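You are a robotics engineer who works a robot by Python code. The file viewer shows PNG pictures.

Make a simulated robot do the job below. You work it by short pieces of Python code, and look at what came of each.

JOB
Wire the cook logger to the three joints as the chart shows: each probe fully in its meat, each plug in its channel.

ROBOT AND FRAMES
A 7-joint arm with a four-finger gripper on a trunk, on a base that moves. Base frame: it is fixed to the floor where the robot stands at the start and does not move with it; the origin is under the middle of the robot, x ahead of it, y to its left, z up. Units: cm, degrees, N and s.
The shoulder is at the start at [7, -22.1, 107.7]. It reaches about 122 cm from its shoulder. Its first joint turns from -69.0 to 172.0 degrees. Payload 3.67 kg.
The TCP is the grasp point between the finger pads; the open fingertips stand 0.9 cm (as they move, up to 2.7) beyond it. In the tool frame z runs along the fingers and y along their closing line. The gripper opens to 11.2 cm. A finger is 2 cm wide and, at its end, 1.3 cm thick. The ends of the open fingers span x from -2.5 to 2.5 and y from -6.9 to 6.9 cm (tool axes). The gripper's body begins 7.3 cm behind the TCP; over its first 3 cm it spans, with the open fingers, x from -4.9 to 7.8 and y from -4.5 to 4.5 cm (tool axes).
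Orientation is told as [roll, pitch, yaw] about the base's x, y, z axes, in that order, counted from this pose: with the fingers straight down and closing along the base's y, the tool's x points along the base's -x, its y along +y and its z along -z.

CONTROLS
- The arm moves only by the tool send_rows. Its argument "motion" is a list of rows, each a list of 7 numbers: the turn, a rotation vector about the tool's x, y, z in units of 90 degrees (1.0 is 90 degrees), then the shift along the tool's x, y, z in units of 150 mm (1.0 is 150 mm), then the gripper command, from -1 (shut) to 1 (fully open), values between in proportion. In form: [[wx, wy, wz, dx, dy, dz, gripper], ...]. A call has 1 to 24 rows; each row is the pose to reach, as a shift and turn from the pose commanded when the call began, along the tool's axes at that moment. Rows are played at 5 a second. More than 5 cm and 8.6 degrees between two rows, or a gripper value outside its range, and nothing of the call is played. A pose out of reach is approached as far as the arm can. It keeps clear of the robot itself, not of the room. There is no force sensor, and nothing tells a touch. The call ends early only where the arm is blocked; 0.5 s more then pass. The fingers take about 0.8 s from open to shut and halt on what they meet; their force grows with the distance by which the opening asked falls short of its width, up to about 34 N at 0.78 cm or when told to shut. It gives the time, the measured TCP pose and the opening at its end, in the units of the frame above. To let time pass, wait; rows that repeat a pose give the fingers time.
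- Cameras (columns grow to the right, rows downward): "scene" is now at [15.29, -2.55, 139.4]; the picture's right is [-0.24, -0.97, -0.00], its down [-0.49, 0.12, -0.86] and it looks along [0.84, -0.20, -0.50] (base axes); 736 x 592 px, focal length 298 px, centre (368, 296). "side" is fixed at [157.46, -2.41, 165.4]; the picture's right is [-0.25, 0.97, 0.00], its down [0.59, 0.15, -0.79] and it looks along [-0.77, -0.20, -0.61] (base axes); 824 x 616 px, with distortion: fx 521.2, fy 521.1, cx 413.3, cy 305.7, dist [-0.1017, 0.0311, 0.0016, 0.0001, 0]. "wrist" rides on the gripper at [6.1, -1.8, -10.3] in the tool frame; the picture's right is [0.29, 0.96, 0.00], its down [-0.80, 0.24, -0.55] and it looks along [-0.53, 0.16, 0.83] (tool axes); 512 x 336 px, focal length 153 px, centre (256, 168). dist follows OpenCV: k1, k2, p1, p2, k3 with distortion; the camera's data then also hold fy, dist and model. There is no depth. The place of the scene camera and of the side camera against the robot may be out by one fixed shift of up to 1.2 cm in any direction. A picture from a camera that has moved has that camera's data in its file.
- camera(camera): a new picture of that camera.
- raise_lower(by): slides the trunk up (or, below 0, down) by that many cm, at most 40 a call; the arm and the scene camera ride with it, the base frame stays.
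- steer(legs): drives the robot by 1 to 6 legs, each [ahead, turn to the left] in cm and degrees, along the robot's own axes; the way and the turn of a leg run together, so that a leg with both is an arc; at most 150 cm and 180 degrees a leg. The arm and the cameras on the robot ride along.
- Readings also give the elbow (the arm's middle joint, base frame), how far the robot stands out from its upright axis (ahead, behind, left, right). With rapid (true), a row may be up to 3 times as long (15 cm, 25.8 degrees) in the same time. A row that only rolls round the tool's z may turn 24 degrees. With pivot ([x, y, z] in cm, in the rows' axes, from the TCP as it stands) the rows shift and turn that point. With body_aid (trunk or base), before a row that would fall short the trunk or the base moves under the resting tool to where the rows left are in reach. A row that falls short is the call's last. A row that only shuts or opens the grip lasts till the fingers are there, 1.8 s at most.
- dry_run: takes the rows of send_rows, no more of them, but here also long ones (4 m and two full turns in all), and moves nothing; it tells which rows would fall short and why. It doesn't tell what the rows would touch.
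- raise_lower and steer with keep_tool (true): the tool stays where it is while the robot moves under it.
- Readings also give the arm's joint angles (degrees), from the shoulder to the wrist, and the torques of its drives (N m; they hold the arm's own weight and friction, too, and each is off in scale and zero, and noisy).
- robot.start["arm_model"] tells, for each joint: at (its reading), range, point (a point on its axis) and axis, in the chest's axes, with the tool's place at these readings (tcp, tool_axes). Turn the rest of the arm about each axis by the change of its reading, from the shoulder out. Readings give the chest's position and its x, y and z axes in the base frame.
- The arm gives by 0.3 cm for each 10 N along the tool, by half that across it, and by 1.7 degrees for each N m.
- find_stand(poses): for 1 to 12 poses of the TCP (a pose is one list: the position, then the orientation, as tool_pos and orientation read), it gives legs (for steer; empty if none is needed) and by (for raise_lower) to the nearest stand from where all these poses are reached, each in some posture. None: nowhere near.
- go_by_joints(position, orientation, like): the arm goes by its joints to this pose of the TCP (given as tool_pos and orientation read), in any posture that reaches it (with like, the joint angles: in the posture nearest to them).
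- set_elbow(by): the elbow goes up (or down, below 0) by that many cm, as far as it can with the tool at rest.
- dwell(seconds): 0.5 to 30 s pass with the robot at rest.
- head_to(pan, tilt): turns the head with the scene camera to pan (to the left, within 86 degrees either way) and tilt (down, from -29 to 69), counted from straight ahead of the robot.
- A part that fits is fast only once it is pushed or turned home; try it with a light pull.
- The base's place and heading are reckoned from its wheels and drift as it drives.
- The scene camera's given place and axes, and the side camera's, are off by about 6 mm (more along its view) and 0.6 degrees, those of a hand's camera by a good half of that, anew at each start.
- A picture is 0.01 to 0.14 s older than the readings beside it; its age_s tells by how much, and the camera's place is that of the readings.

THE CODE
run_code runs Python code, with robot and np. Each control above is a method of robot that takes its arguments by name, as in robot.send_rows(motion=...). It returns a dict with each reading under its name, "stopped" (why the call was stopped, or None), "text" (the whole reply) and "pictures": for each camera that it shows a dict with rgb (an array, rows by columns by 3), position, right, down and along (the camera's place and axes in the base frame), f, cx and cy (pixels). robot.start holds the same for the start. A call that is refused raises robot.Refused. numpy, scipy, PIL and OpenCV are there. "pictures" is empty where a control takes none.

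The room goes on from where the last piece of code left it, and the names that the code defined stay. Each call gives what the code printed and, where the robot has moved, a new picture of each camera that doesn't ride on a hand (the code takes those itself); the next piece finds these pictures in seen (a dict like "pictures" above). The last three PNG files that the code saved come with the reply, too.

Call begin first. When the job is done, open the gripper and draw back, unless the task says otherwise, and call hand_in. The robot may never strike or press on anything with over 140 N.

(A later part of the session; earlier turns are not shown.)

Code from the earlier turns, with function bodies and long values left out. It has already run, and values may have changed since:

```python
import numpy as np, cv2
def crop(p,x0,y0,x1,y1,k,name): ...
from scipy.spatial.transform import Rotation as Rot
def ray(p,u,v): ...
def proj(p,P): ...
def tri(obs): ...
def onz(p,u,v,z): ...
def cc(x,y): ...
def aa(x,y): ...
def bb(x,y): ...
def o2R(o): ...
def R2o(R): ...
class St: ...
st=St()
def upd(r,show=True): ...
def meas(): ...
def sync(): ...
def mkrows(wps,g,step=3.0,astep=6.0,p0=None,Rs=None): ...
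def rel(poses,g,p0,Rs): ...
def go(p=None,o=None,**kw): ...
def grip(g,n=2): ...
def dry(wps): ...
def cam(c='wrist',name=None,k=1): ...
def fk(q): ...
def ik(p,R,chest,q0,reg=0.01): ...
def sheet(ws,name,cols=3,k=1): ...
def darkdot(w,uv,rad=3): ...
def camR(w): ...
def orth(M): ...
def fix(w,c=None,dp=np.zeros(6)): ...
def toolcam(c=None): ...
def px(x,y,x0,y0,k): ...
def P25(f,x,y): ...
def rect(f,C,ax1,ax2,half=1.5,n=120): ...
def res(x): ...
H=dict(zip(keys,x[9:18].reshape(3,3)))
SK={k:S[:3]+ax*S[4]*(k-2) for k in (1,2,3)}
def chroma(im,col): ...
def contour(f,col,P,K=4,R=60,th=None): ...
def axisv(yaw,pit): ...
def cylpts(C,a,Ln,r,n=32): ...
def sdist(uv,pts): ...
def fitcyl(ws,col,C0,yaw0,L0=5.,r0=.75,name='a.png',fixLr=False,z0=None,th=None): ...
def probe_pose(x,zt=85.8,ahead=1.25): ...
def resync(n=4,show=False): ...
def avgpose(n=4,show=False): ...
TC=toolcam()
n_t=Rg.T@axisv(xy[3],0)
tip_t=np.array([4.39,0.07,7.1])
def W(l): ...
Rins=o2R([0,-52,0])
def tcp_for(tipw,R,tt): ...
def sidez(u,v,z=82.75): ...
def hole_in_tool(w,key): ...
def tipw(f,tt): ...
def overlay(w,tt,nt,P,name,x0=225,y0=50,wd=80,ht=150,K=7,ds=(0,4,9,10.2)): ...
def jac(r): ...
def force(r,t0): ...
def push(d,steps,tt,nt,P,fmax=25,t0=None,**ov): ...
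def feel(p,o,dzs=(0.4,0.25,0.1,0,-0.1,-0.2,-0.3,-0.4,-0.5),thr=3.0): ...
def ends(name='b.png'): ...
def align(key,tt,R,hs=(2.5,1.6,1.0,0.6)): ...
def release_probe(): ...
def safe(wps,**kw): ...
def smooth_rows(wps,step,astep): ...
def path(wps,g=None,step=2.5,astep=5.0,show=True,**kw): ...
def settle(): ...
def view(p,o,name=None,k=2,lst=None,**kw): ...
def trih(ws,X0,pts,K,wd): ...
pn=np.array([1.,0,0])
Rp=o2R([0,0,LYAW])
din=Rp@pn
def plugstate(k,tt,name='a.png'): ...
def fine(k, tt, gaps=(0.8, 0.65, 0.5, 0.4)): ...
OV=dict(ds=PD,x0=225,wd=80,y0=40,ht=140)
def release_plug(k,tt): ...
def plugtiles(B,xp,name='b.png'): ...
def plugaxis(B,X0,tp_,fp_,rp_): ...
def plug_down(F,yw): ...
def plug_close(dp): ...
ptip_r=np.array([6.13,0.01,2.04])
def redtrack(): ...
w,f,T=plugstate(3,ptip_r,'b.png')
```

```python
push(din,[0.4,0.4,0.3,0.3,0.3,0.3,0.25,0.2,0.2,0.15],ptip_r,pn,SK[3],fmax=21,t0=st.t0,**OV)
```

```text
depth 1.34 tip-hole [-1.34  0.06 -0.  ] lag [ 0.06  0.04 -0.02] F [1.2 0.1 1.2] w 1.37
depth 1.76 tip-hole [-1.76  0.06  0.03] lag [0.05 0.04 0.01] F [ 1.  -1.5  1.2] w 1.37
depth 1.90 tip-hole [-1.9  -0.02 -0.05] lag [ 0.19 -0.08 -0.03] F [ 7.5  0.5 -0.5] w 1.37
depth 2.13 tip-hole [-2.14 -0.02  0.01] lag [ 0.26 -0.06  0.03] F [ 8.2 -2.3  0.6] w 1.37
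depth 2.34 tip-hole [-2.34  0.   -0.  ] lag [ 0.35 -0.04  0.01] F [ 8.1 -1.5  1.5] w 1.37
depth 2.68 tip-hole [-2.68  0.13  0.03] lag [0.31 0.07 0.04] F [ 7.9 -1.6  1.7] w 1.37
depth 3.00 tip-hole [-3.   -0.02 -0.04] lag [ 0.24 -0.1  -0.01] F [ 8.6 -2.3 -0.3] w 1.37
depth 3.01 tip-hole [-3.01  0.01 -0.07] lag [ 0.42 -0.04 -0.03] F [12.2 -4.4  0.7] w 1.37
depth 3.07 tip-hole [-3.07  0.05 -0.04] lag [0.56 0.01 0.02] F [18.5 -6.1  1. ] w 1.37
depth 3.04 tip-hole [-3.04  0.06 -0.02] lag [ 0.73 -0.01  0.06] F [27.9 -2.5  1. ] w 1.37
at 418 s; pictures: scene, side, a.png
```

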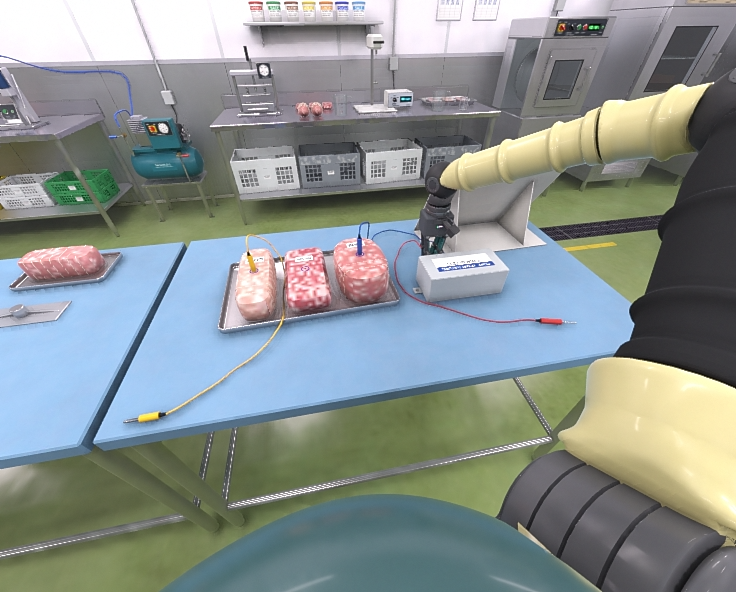

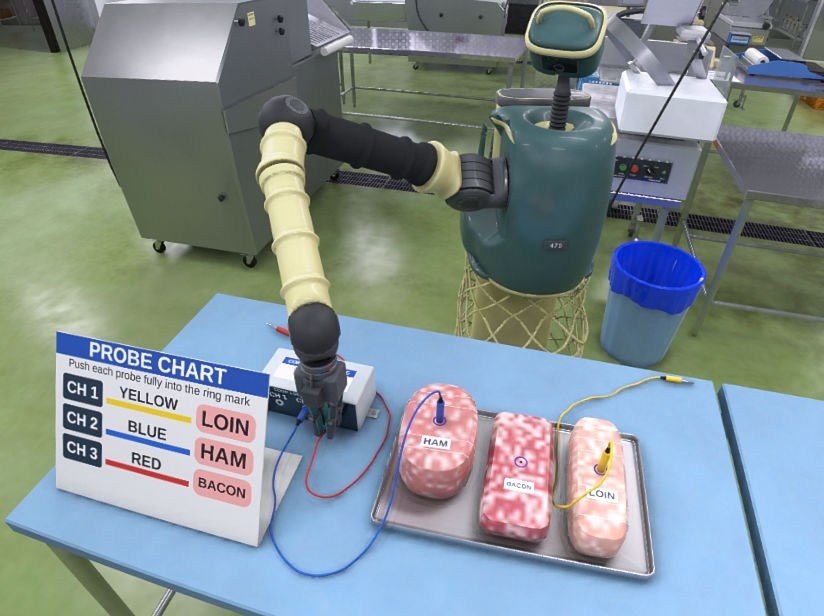

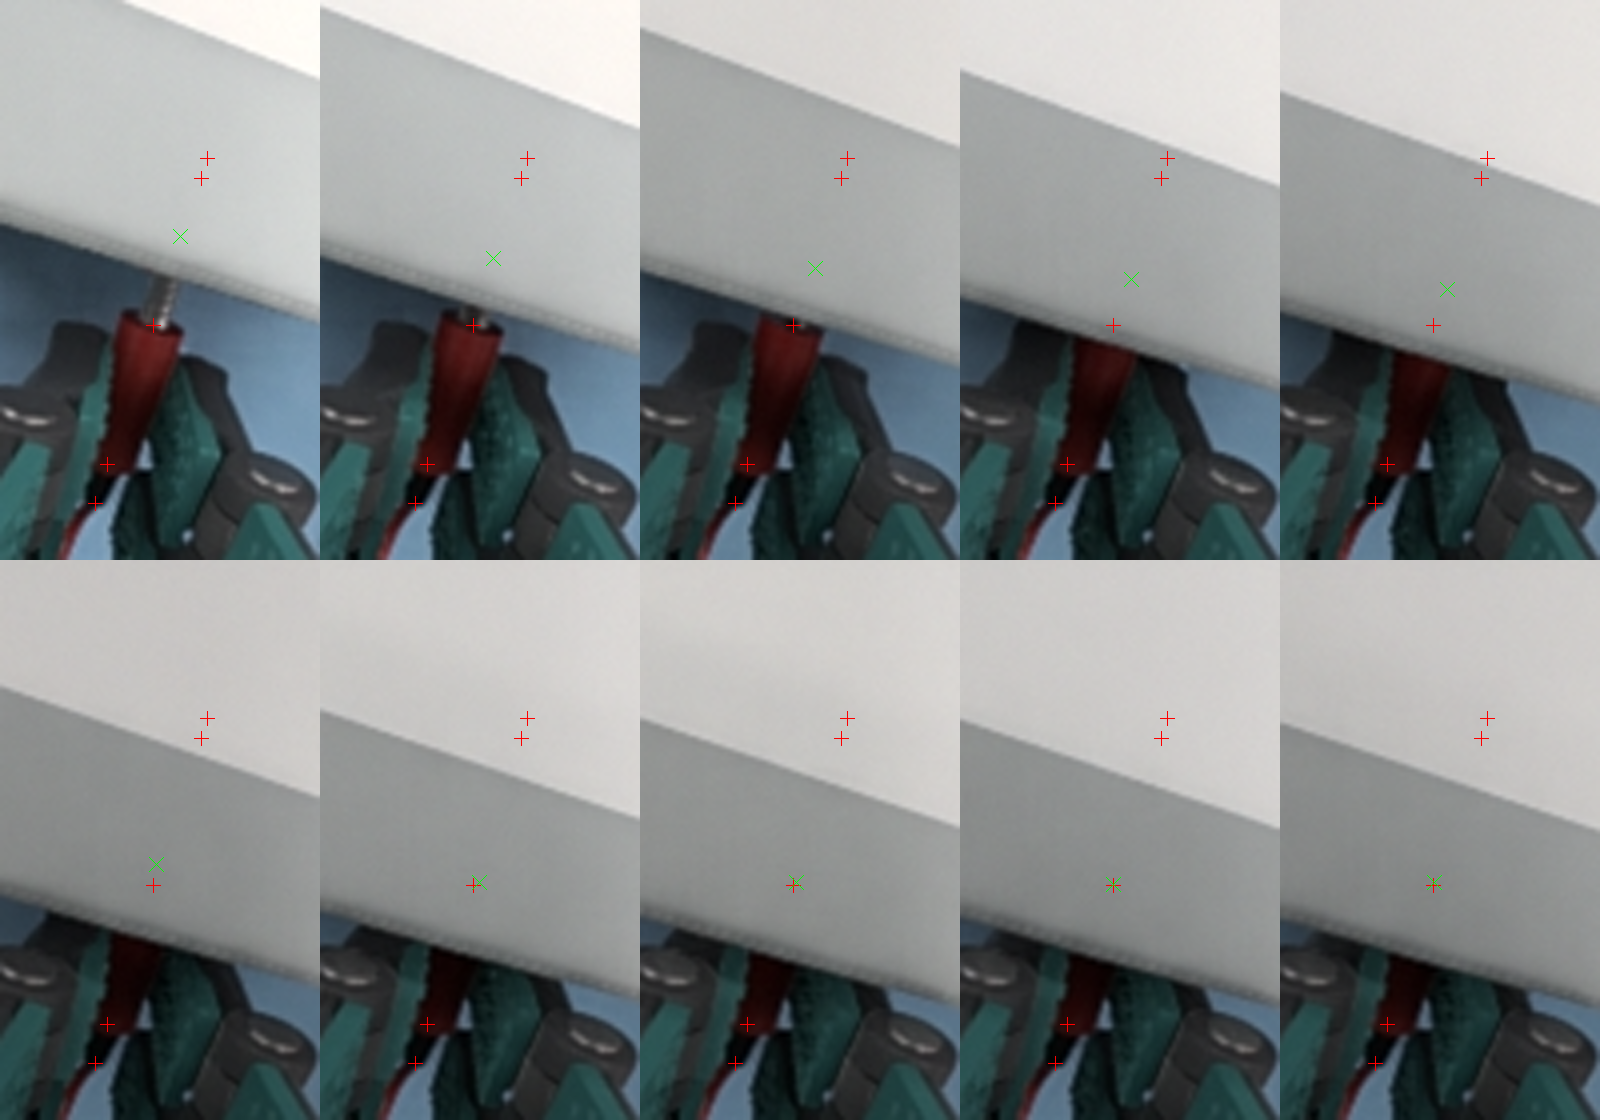

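```python
release_plug(3,ptip_r)
safe(W([[90,-38,104,0,0,20],[76,-52,102,0,0,65]]),g=0.0);settle()
redtrack();ends()
sd=cam('side');a=sidez(267.5,324.5);b=sidez(291,335);print(a,b)
w=cam('wrist','a.png',2)
```

```text
depth 2.95 [ 9.  -6.3  3.4]
depth 2.98 [ 3.1 -6.4  0.6]
depth 2.99 [16.8 -4.2 -2.6]
depth 2.96 [ 6.2 -4.5 -0.6]
t 424.5 pos [96.7, -34.62, 88.17] ori [-0.1, -0.1, -1.2] w 2.17 J [144.0, 54.3, 15.1, 97.5, -62.4, -63.0, 32.9] stop None
t 425.4 pos [96.67, -34.57, 88.2] ori [-0.1, -0.1, -1.2] w 3.02 J [144.0, 54.3, 15.1, 97.6, -62.3, -63.0, 32.9] stop None
t 427.5 pos [97.18, -34.4, 93.09] ori [-0.1, -0.1, -1.2] w 3.02 J [147.4, 53.5, 15.5, 96.4, -60.1, -67.0, 31.7] stop None
t 429.1 pos [98.59, -34.53, 99.13] ori [-0.1, -0.1, -1.2] w 3.02 J [149.5, 51.8, 17.0, 92.5, -57.0, -71.9, 29.2] stop None
t 433.8 pos [76.09, -51.95, 102.34] ori [0.0, 0.2, 64.9] w 5.56 J [128.6, 99.4, 76.9, 114.1, -85.4, -115.4, -33.6] stop None
red probe [ 69.93 -57.88  82.75]
[ 68.42 -63.65  82.75] [ 70.63 -56.05  82.75]
at 435 s; pictures: scene, side, b.png, a.png
```

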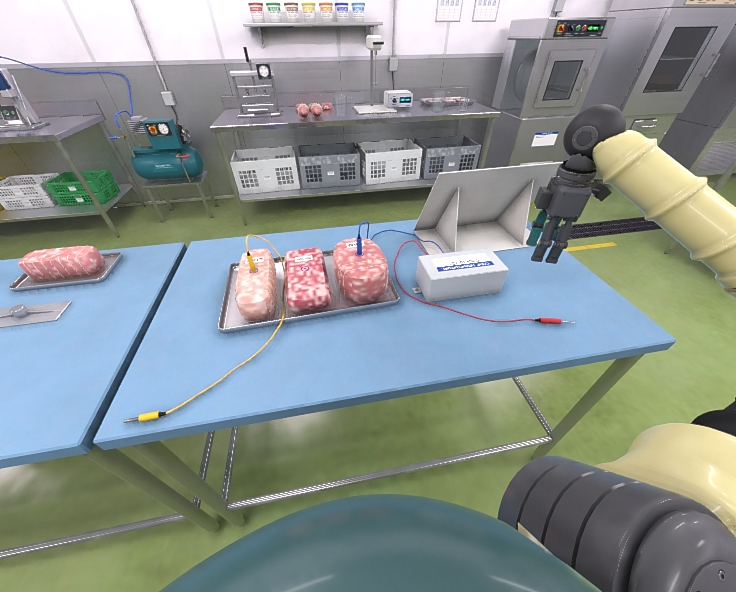

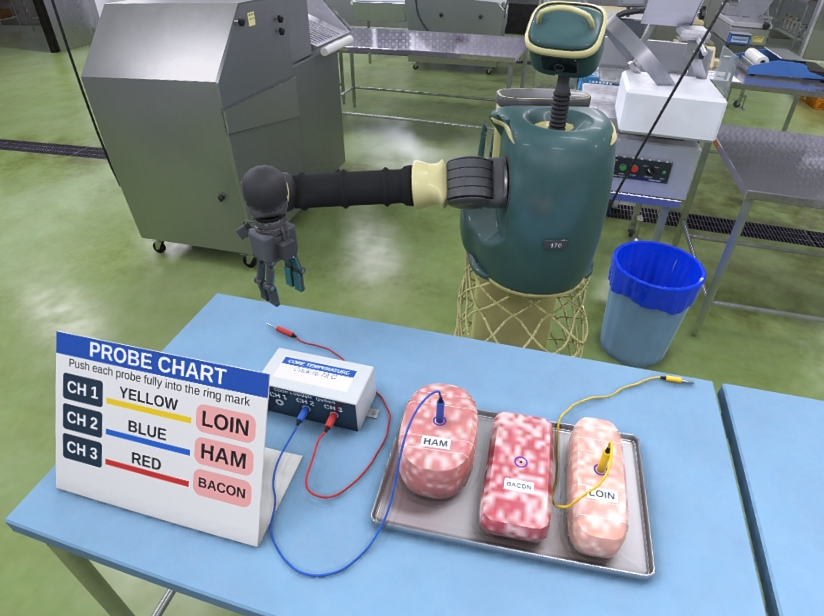

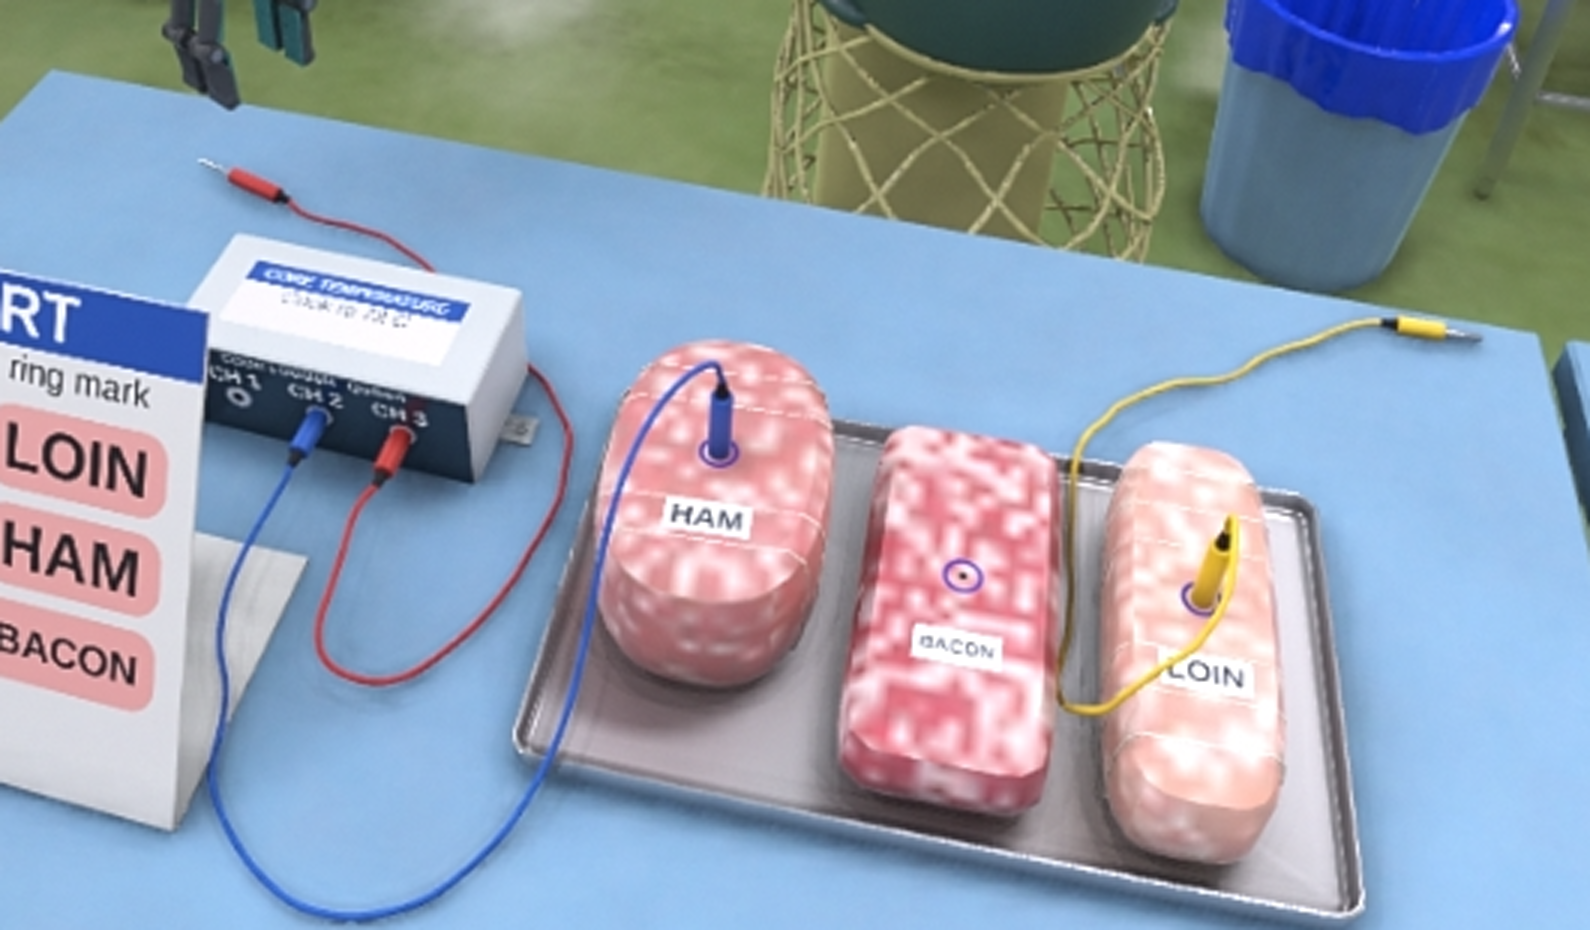

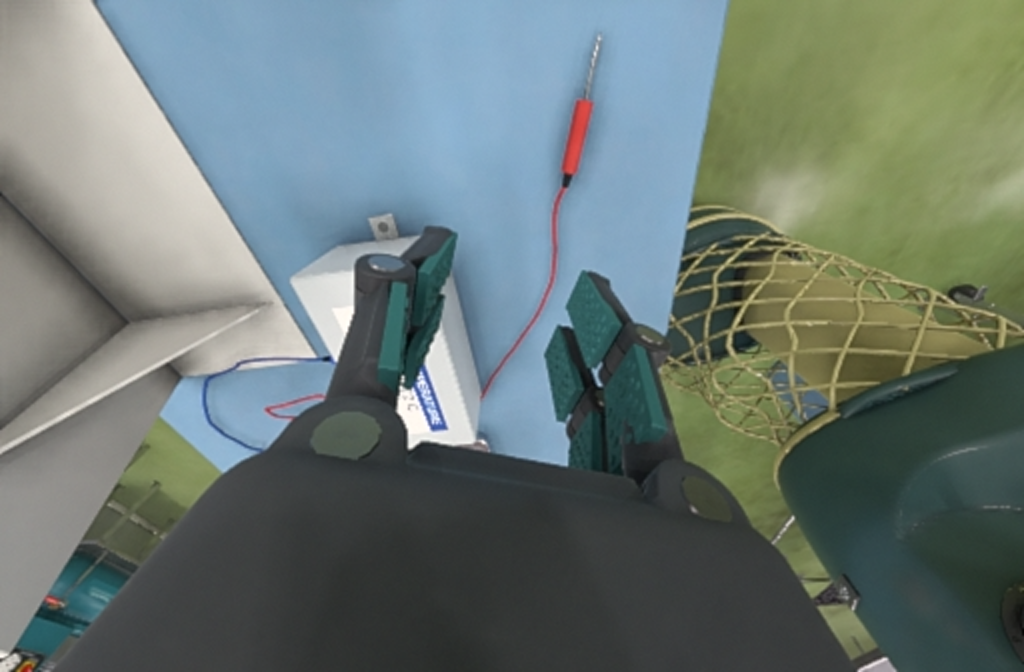

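```python
print(st.r['elbow'])
r=upd(robot.set_elbow(by=40));print(r['elbow']);settle();sync()
print(dry(W([[70,-57,92,0,0,74],[70,-56,88,0,38,74],[70,-56,85.7,0,38,74]])))
```

```text
[36.65, -70.3, 103.96]
t 439.5 pos [75.97, -51.9, 102.17] ori [0.0, 0.2, 64.9] w 5.56 J [101.6, 100.3, 97.6, 114.8, -84.0, -108.2, -34.7] stop None
[34.81, -71.14, 109.34]
every row is in reach
at 441 s; pictures: scene, side
```

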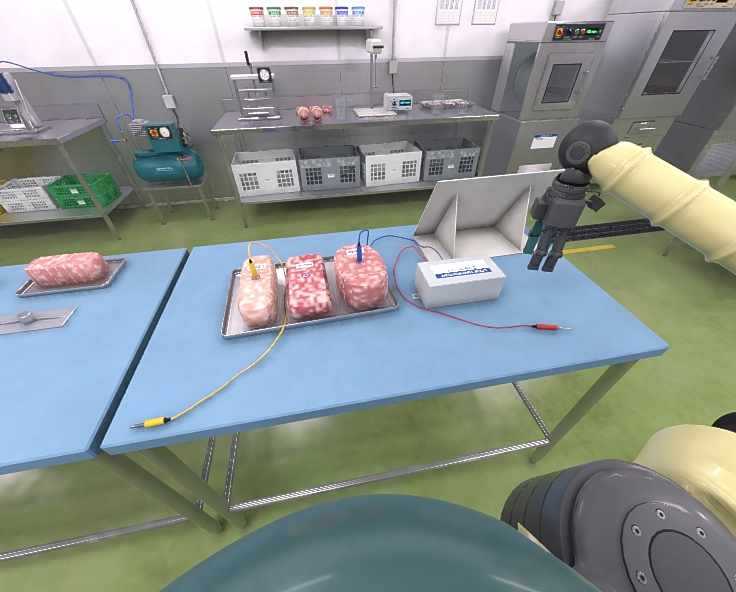

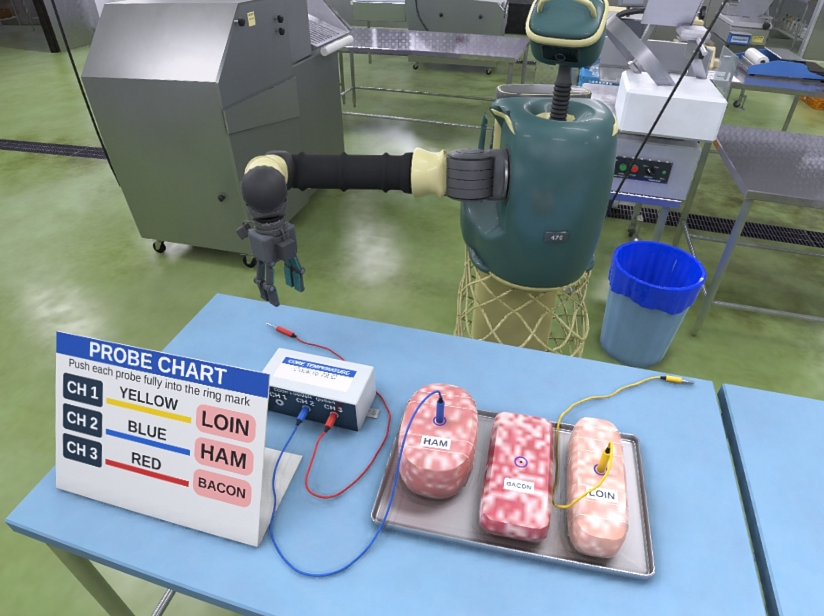

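```python
print(st.r['chest position'])
r=upd(robot.go_by_joints(position=[72,-56,108],orientation=[0,0,70],like=[160,10,-55,110,12,-55,-118]));settle();sync();print(st.r['chest position'],st.r['elbow'])
B=[]
view([70.5,-57,92],[0,0,74],lst=B)
view([70.3,-56,89],[0,20,74],lst=B)
view([70.3,-56,88.5],[0,38,74],lst=B)
xr=fitcyl(B,'r',np.array([69.9,-57.6,82.8]),-106,5,.7,fixLr=True)
```

```text
[14.54, -0.43, 110.09]
t 449.7 pos [71.96, -56.05, 107.97] ori [0.2, 0.0, 70.0] w 5.56 J [161.4, 8.4, -58.1, 113.1, 14.8, -51.1, -122.3] stop None
[14.34, -0.19, 110.06] [47.03, -25.12, 157.67]
t 452.4 pos [70.4, -56.86, 92.02] ori [-0.3, -0.2, 73.8] w 5.56 J [154.7, 19.2, -54.6, 118.7, 19.6, -32.8, -131.7] stop None
t 454.9 pos [70.34, -55.91, 88.93] ori [-0.2, 20.1, 74.1] w 5.56 J [139.9, 7.8, -52.2, 123.5, 21.7, -19.6, -125.3] stop None
t 457.2 pos [70.24, -56.04, 88.51] ori [-0.1, 37.9, 74.1] w 5.56 J [125.4, -4.1, -54.5, 125.1, 23.0, -14.7, -116.7] stop None
cyl C [ 69.44 -57.13  82.91] yaw,pit [-107.28   -0.1 ] L,r [5.   0.68] rms [0.29, 0.39, 0.24]
at 458 s; pictures: scene, side, a.png
```

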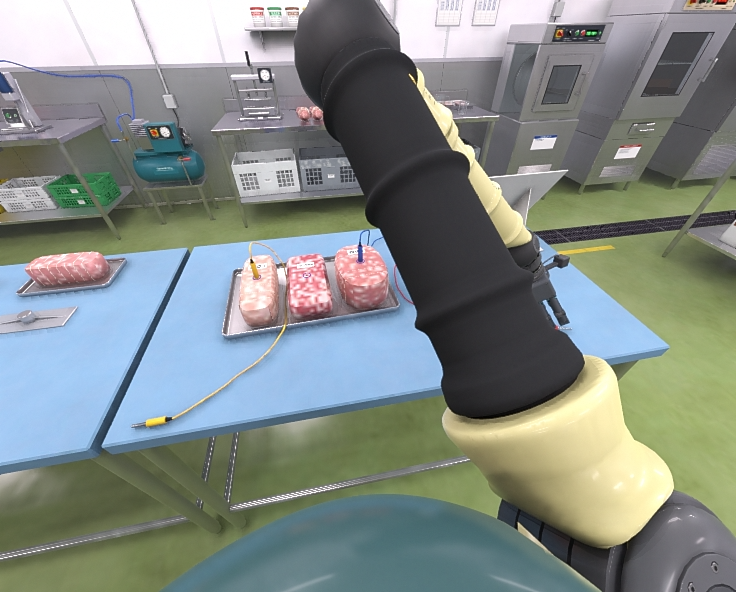

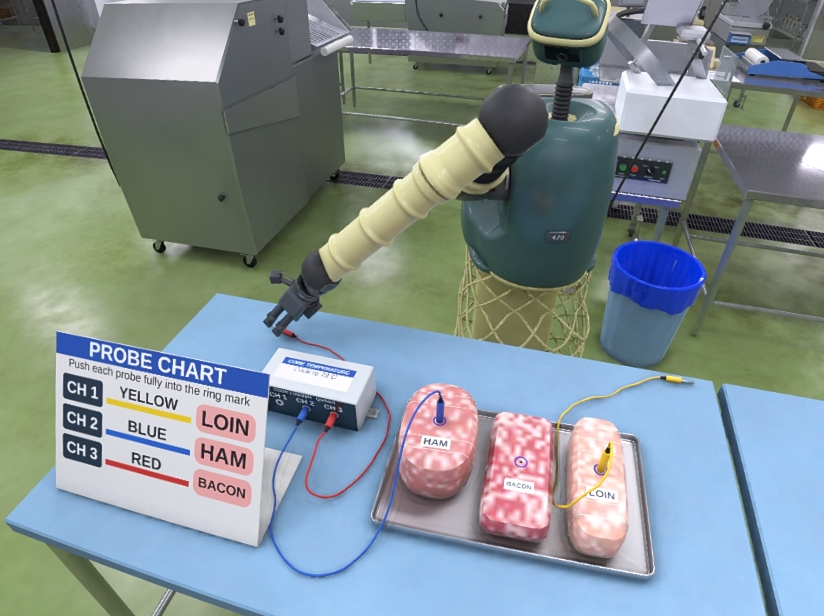

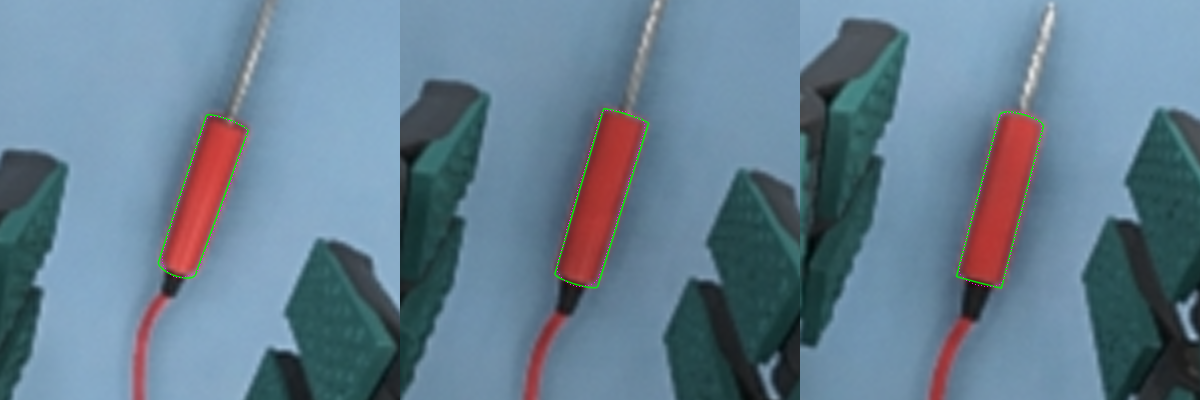

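```python
p,o=probe_pose(xr,85.7,1.28);print(p,o)
f=fix(B[-1]);st.p,st.R=f['tp2'],f['tR2']
go(p+[0,0,2],o,g=-0.45,step=1);settle()
go(p+[0,0,0.8],o,step=1);settle()
w=cam();f=fix(w);xr2=fitcyl([w],'r',xr[:3],xr[3],5,.7,fixLr=True,z0=82.85,name=None);print(f['tp2']-st.p)
st.p,st.R=f['tp2'],f['tR2']
p,o=probe_pose(xr2,85.7,1.28)
dz=feel(p,o,dzs=(0.5,0.35,0.2,0.1,0,-0.1,-0.2,-0.3,-0.4));print(dz)
w=cam();overlay(w,tip_t,n_t,None,'a.png',K=6);print(fix(w)['tp2'])
```

```text
[ 69.82 -55.91  85.7 ] [0, 38.0, np.float64(72.71865354716259)]
t 459.2 pos [70.01, -55.92, 87.57] ori [-0.1, 37.9, 72.8] w 3.04 J [124.4, -4.0, -54.2, 125.0, 23.5, -15.1, -115.5] stop None
t 460.7 pos [70.07, -56.01, 86.58] ori [-0.1, 37.9, 72.8] w 3.04 J [123.6, -3.4, -53.5, 124.9, 23.6, -14.1, -115.0] stop None
cyl C [ 69.52 -57.19  82.84] yaw,pit [-106.91    0.16] L,r [5.   0.63] rms [0.35]
[ 0.15 -0.07  0.02]
0.5 [-0.06  0.03  0.1 ] [0. 0. 0.]
0.35 [-0.02  0.13  0.02] [0. 0. 0.]
0.2 [0.03 0.01 0.01] [0.5 0.4 1.3]
0.1 [ 0.11  0.16 -0.05] [ 0.2  0.  -0. ]
0 [0.03 0.17 0.04] [ 0.9 -2.6 -1.1]
-0.1 [0.07 0.14 0.04] [-0.2 -0.9  1.7]
-0.2 [0.06 0.15 0.14] [ 1.4 -2.8  7.2]
-0.2
[ 69.97 -55.84  85.67]
at 469 s; pictures: scene, side, a.png
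```

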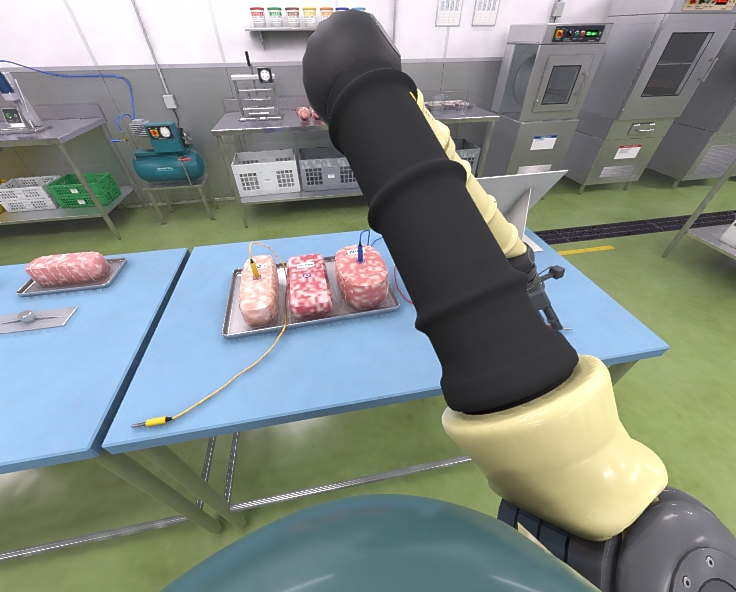

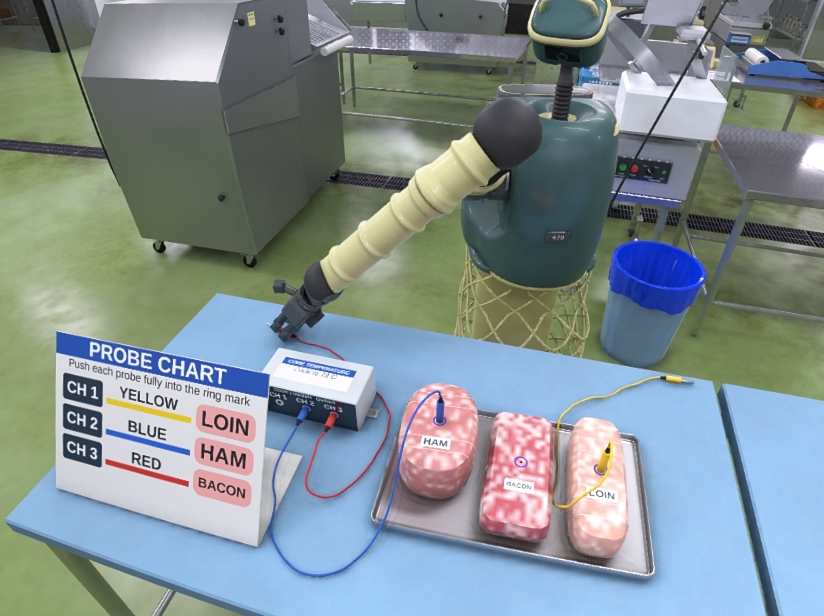

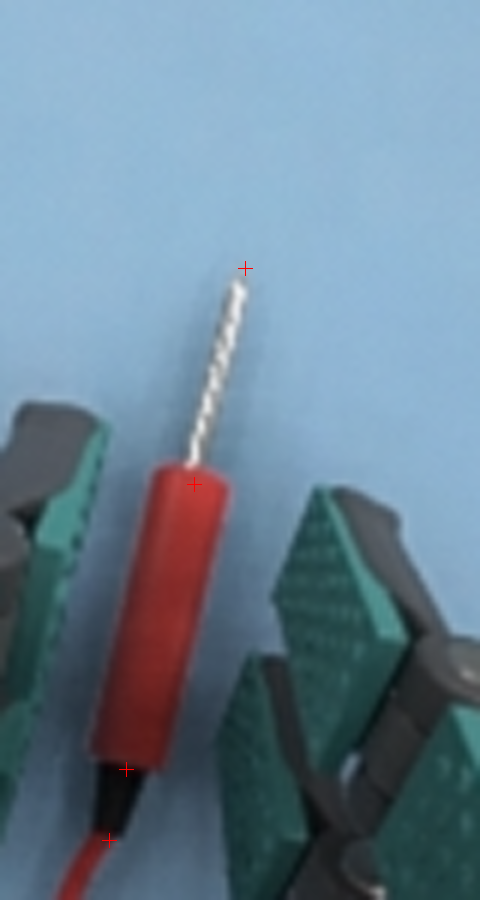

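```python
go(st.p+[0,0,0.2],step=1);settle()
w0=cam()
grip(-0.68,3);grip(-1,3);settle()
w1=cam()
go(st.p+[0.3,1,4],step=1);settle()
w2=cam()
sheet([overlay(w,tip_t,n_t,None,None,K=6) for w in (w0,w1,w2)],'a.png',3)
WR=W([[72,-48,98,0,38,73],[78,-32,108,0,0,73],[85,-8,111,0,0,40],[92,2,108,0,-52,30],[94,2,104,0,-52,0],[95,2.2,92,0,-52,0]]);print(dry(WR))
```

```text
t 468.9 pos [69.93, -55.82, 85.64] ori [-0.1, 37.9, 72.8] w 3.04 J [123.1, -3.0, -52.8, 124.9, 23.7, -13.3, -114.4] stop None
t 470.9 pos [69.77, -55.83, 85.68] ori [-0.1, 38.4, 72.7] w 1.83 J [122.7, -3.2, -52.9, 125.0, 23.7, -13.2, -114.2] stop None
t 471.9 pos [69.82, -55.76, 85.66] ori [0.0, 38.4, 72.7] w 1.37 J [122.6, -3.3, -52.9, 125.0, 23.7, -13.3, -114.1] stop None
t 474.1 pos [70.14, -54.93, 89.69] ori [-0.1, 38.3, 72.6] w 1.37 J [125.5, -6.4, -55.0, 125.6, 22.7, -17.1, -114.9] stop None
every row is in reach
at 475 s; pictures: scene, side, a.png
```

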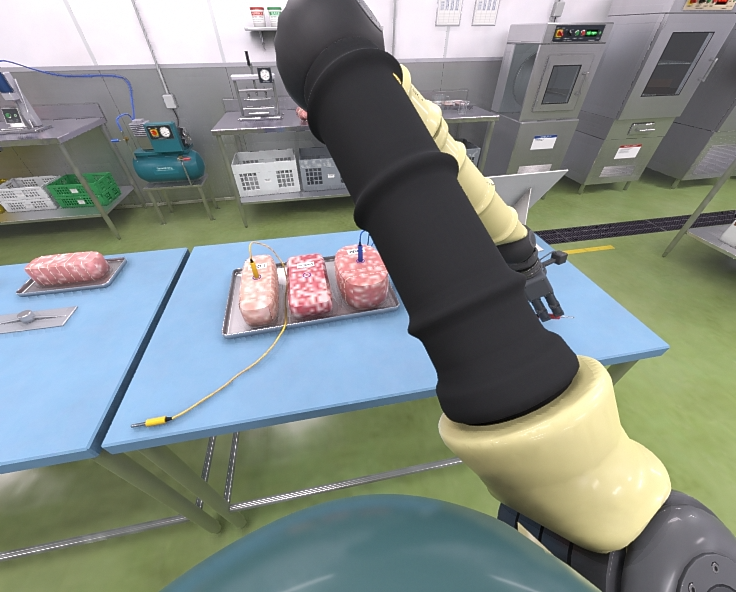

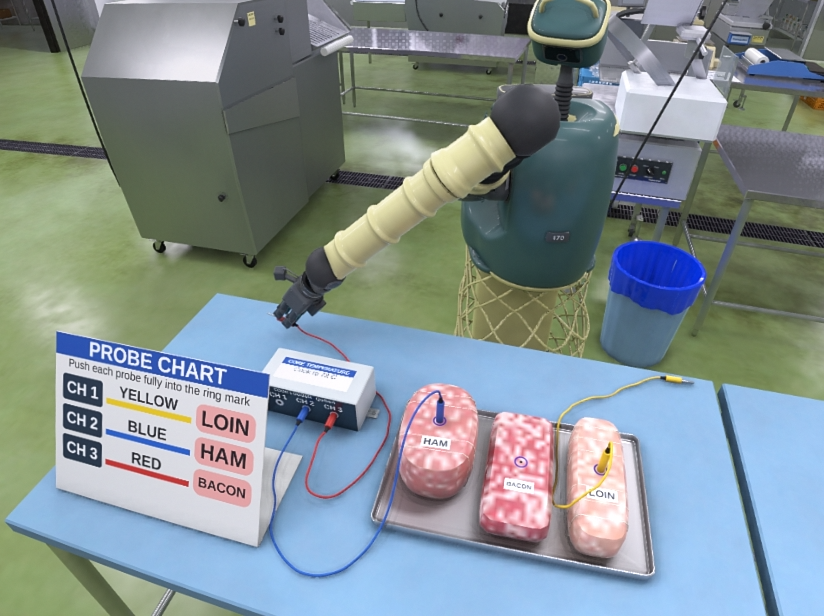

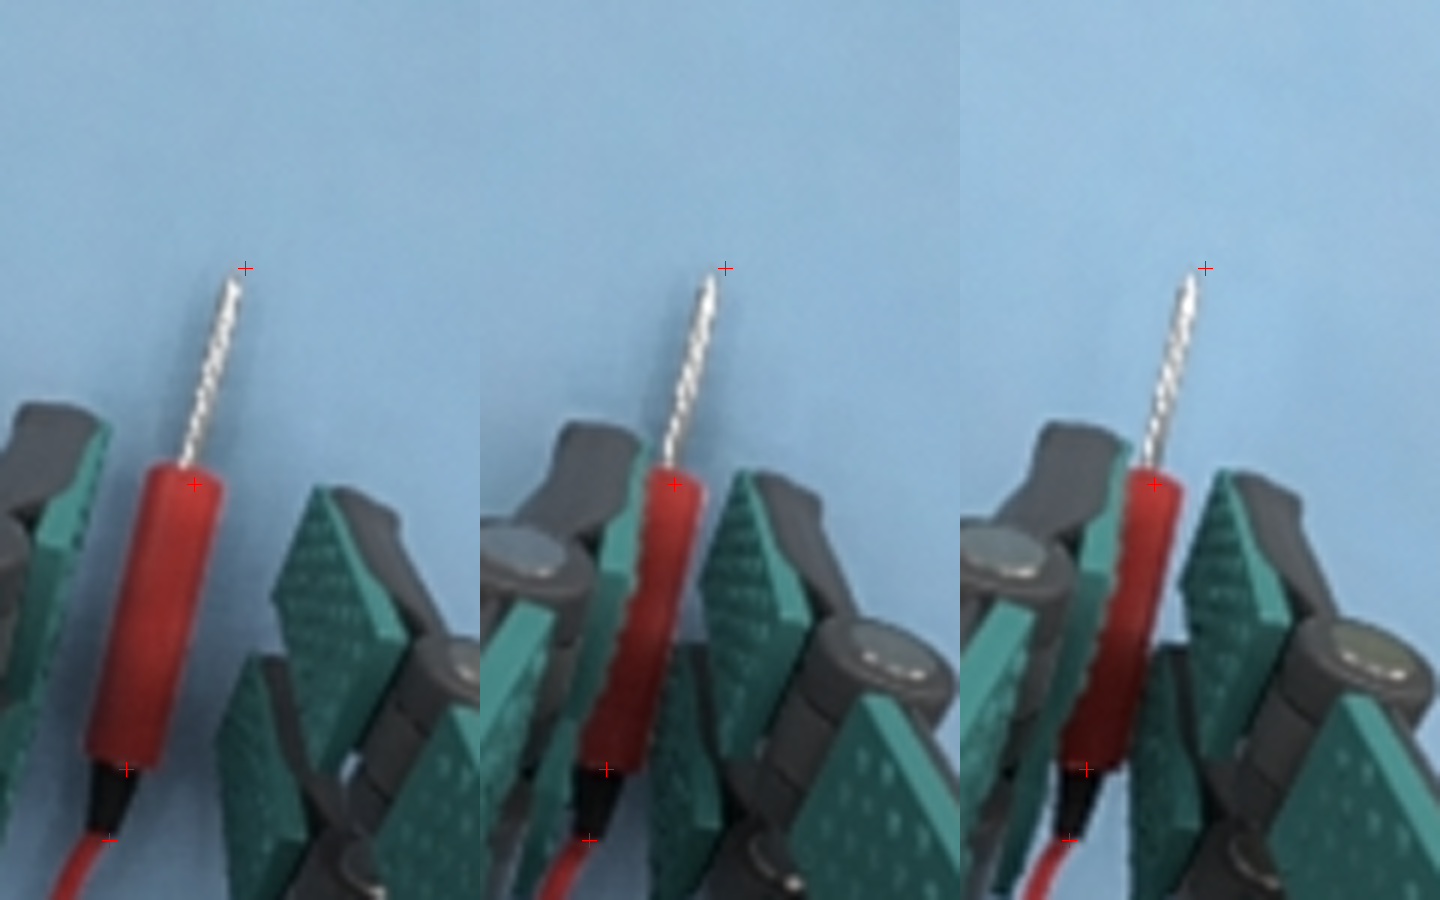

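```python
safe(WR[:3],step=2.2,astep=4);settle()
ends('a.png')
safe(WR[3:5],step=2,astep=4);settle()
ends()
w=cam();overlay(w,tip_t,n_t,H['bacon'],'c.png',K=9,y0=80,ht=125,wd=65)
```

```text
t 482.0 pos [85.04, -7.98, 110.65] ori [0.1, 0.3, 40.0] w 1.37 J [160.4, -13.6, -15.4, 109.5, 21.1, -56.5, -47.6] stop None
t 488.5 pos [94.18, 1.77, 103.69] ori [-0.4, -51.8, 0.1] w 1.37 J [153.2, 7.1, 15.1, 122.1, 57.3, 34.3, -46.9] stop None
at 489 s; pictures: scene, side, a.png, b.png, c.png
```

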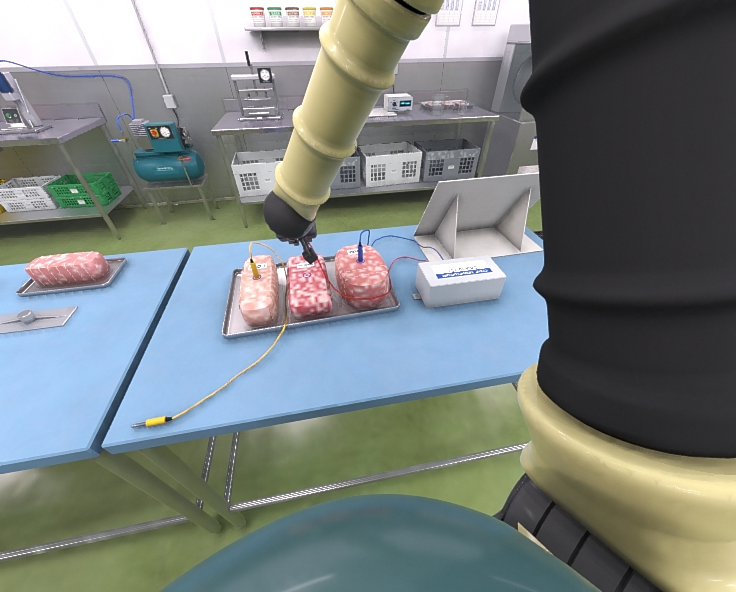

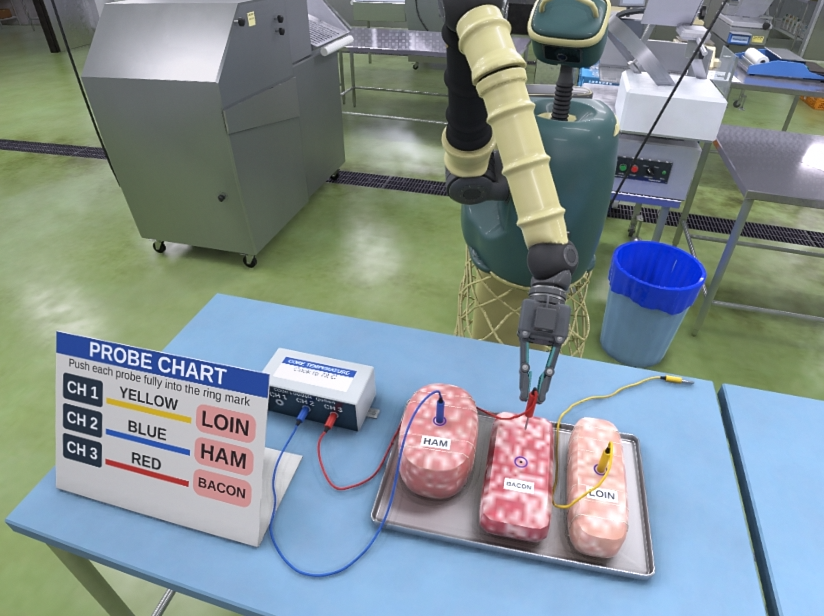

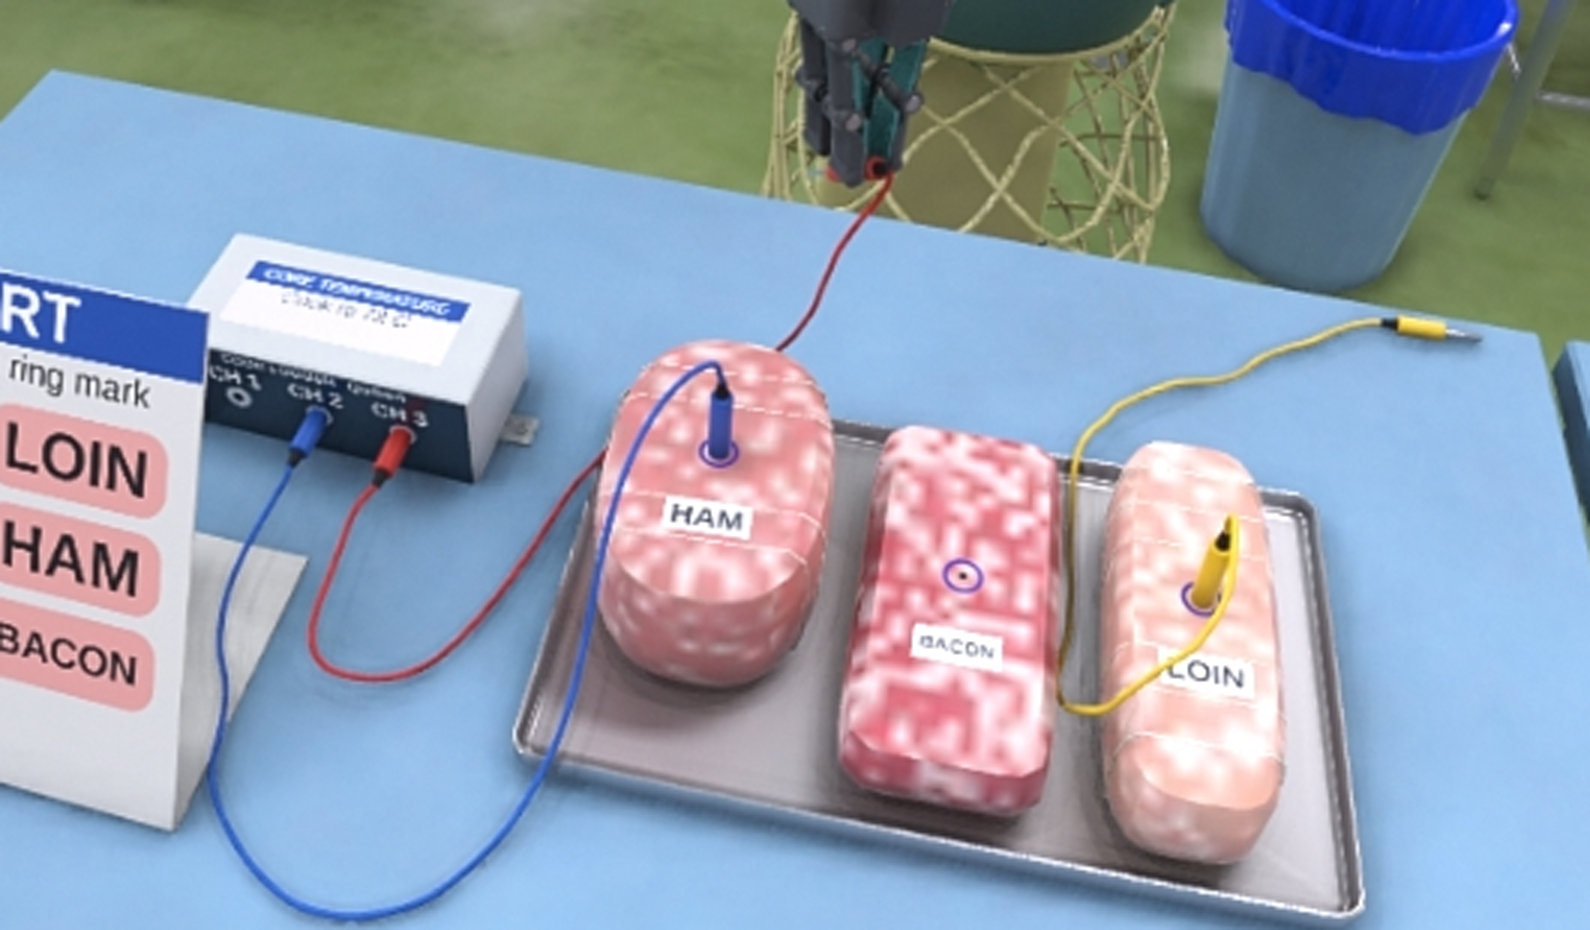

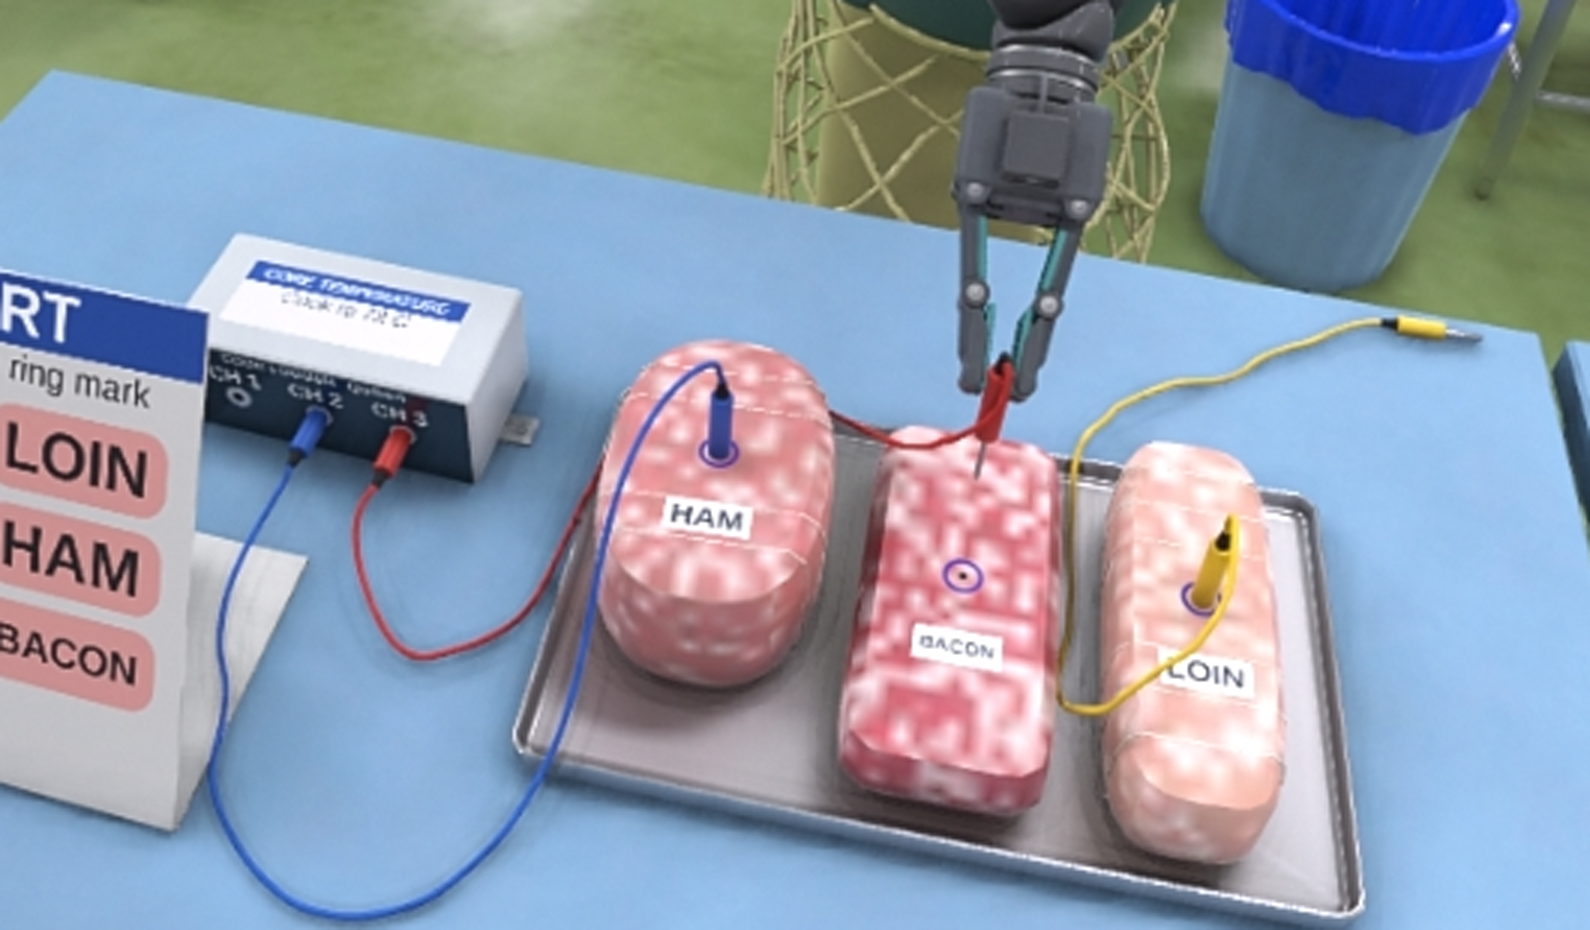

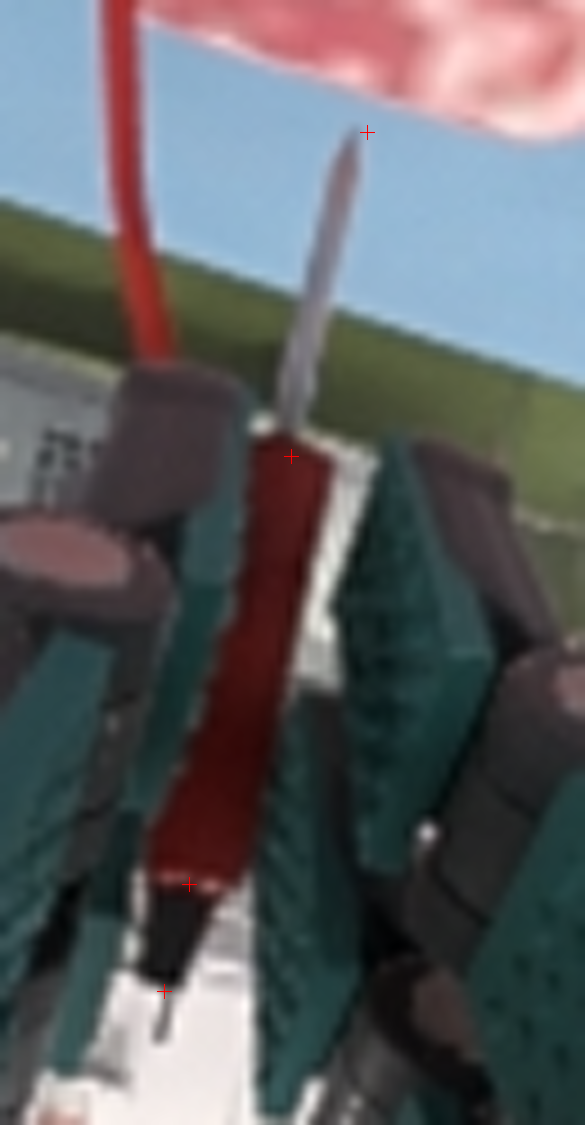

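```python
u_t=np.cross(n_t,[0,1,0]);o_,d_=ray(TC,*px(354,128,225,80,9));tip_r=o_+d_*((tip_t-o_)@u_t)/(d_@u_t);print(tip_r)
n_keep=n_t.copy();n_r=n_t+[0,(tip_r[1]-0.02)/10,0];n_r/=np.linalg.norm(n_r);print(n_r)
a_=Rins@n_r;ax_=np.cross(a_,[0,0,-1]);Rr=Rot.from_rotvec(ax_).as_matrix()@Rins;print(R2o(Rr),Rr@n_r)
n_t=n_r
align('bacon',tip_r,Rr)
ends()
```

```text
[ 4.38 -0.09  7.1 ]
[ 0.79 -0.01  0.62]
[  1.06 -52.    -0.83] [-0. -0. -1.]
t 490.6 pos [95.15, 2.52, 99.32] ori [1.1, -52.0, -0.9] w 1.37 J [147.5, 9.5, 16.6, 121.4, 50.8, 38.3, -42.4] stop None
hole [97.84  2.22 88.27] tip [97.93  2.6  90.86] diff [-0.09 -0.38 -2.6 ] axis [  0.02   0.05 -57.3 ]
hole [97.9   2.23 88.27] tip [97.7   2.15 89.99] diff [ 0.2   0.08 -1.72] axis [  0.01   0.11 -57.3 ]
hole [97.8   2.27 88.27] tip [97.79  2.17 89.23] diff [ 0.01  0.1  -0.97] axis [  0.01   0.08 -57.3 ]
hole [97.83  2.24 88.27] tip [97.94  2.19 88.78] diff [-0.11  0.06 -0.51] axis [  0.01   0.08 -57.3 ]
at 497 s; pictures: scene, side, a.png, b.png
```

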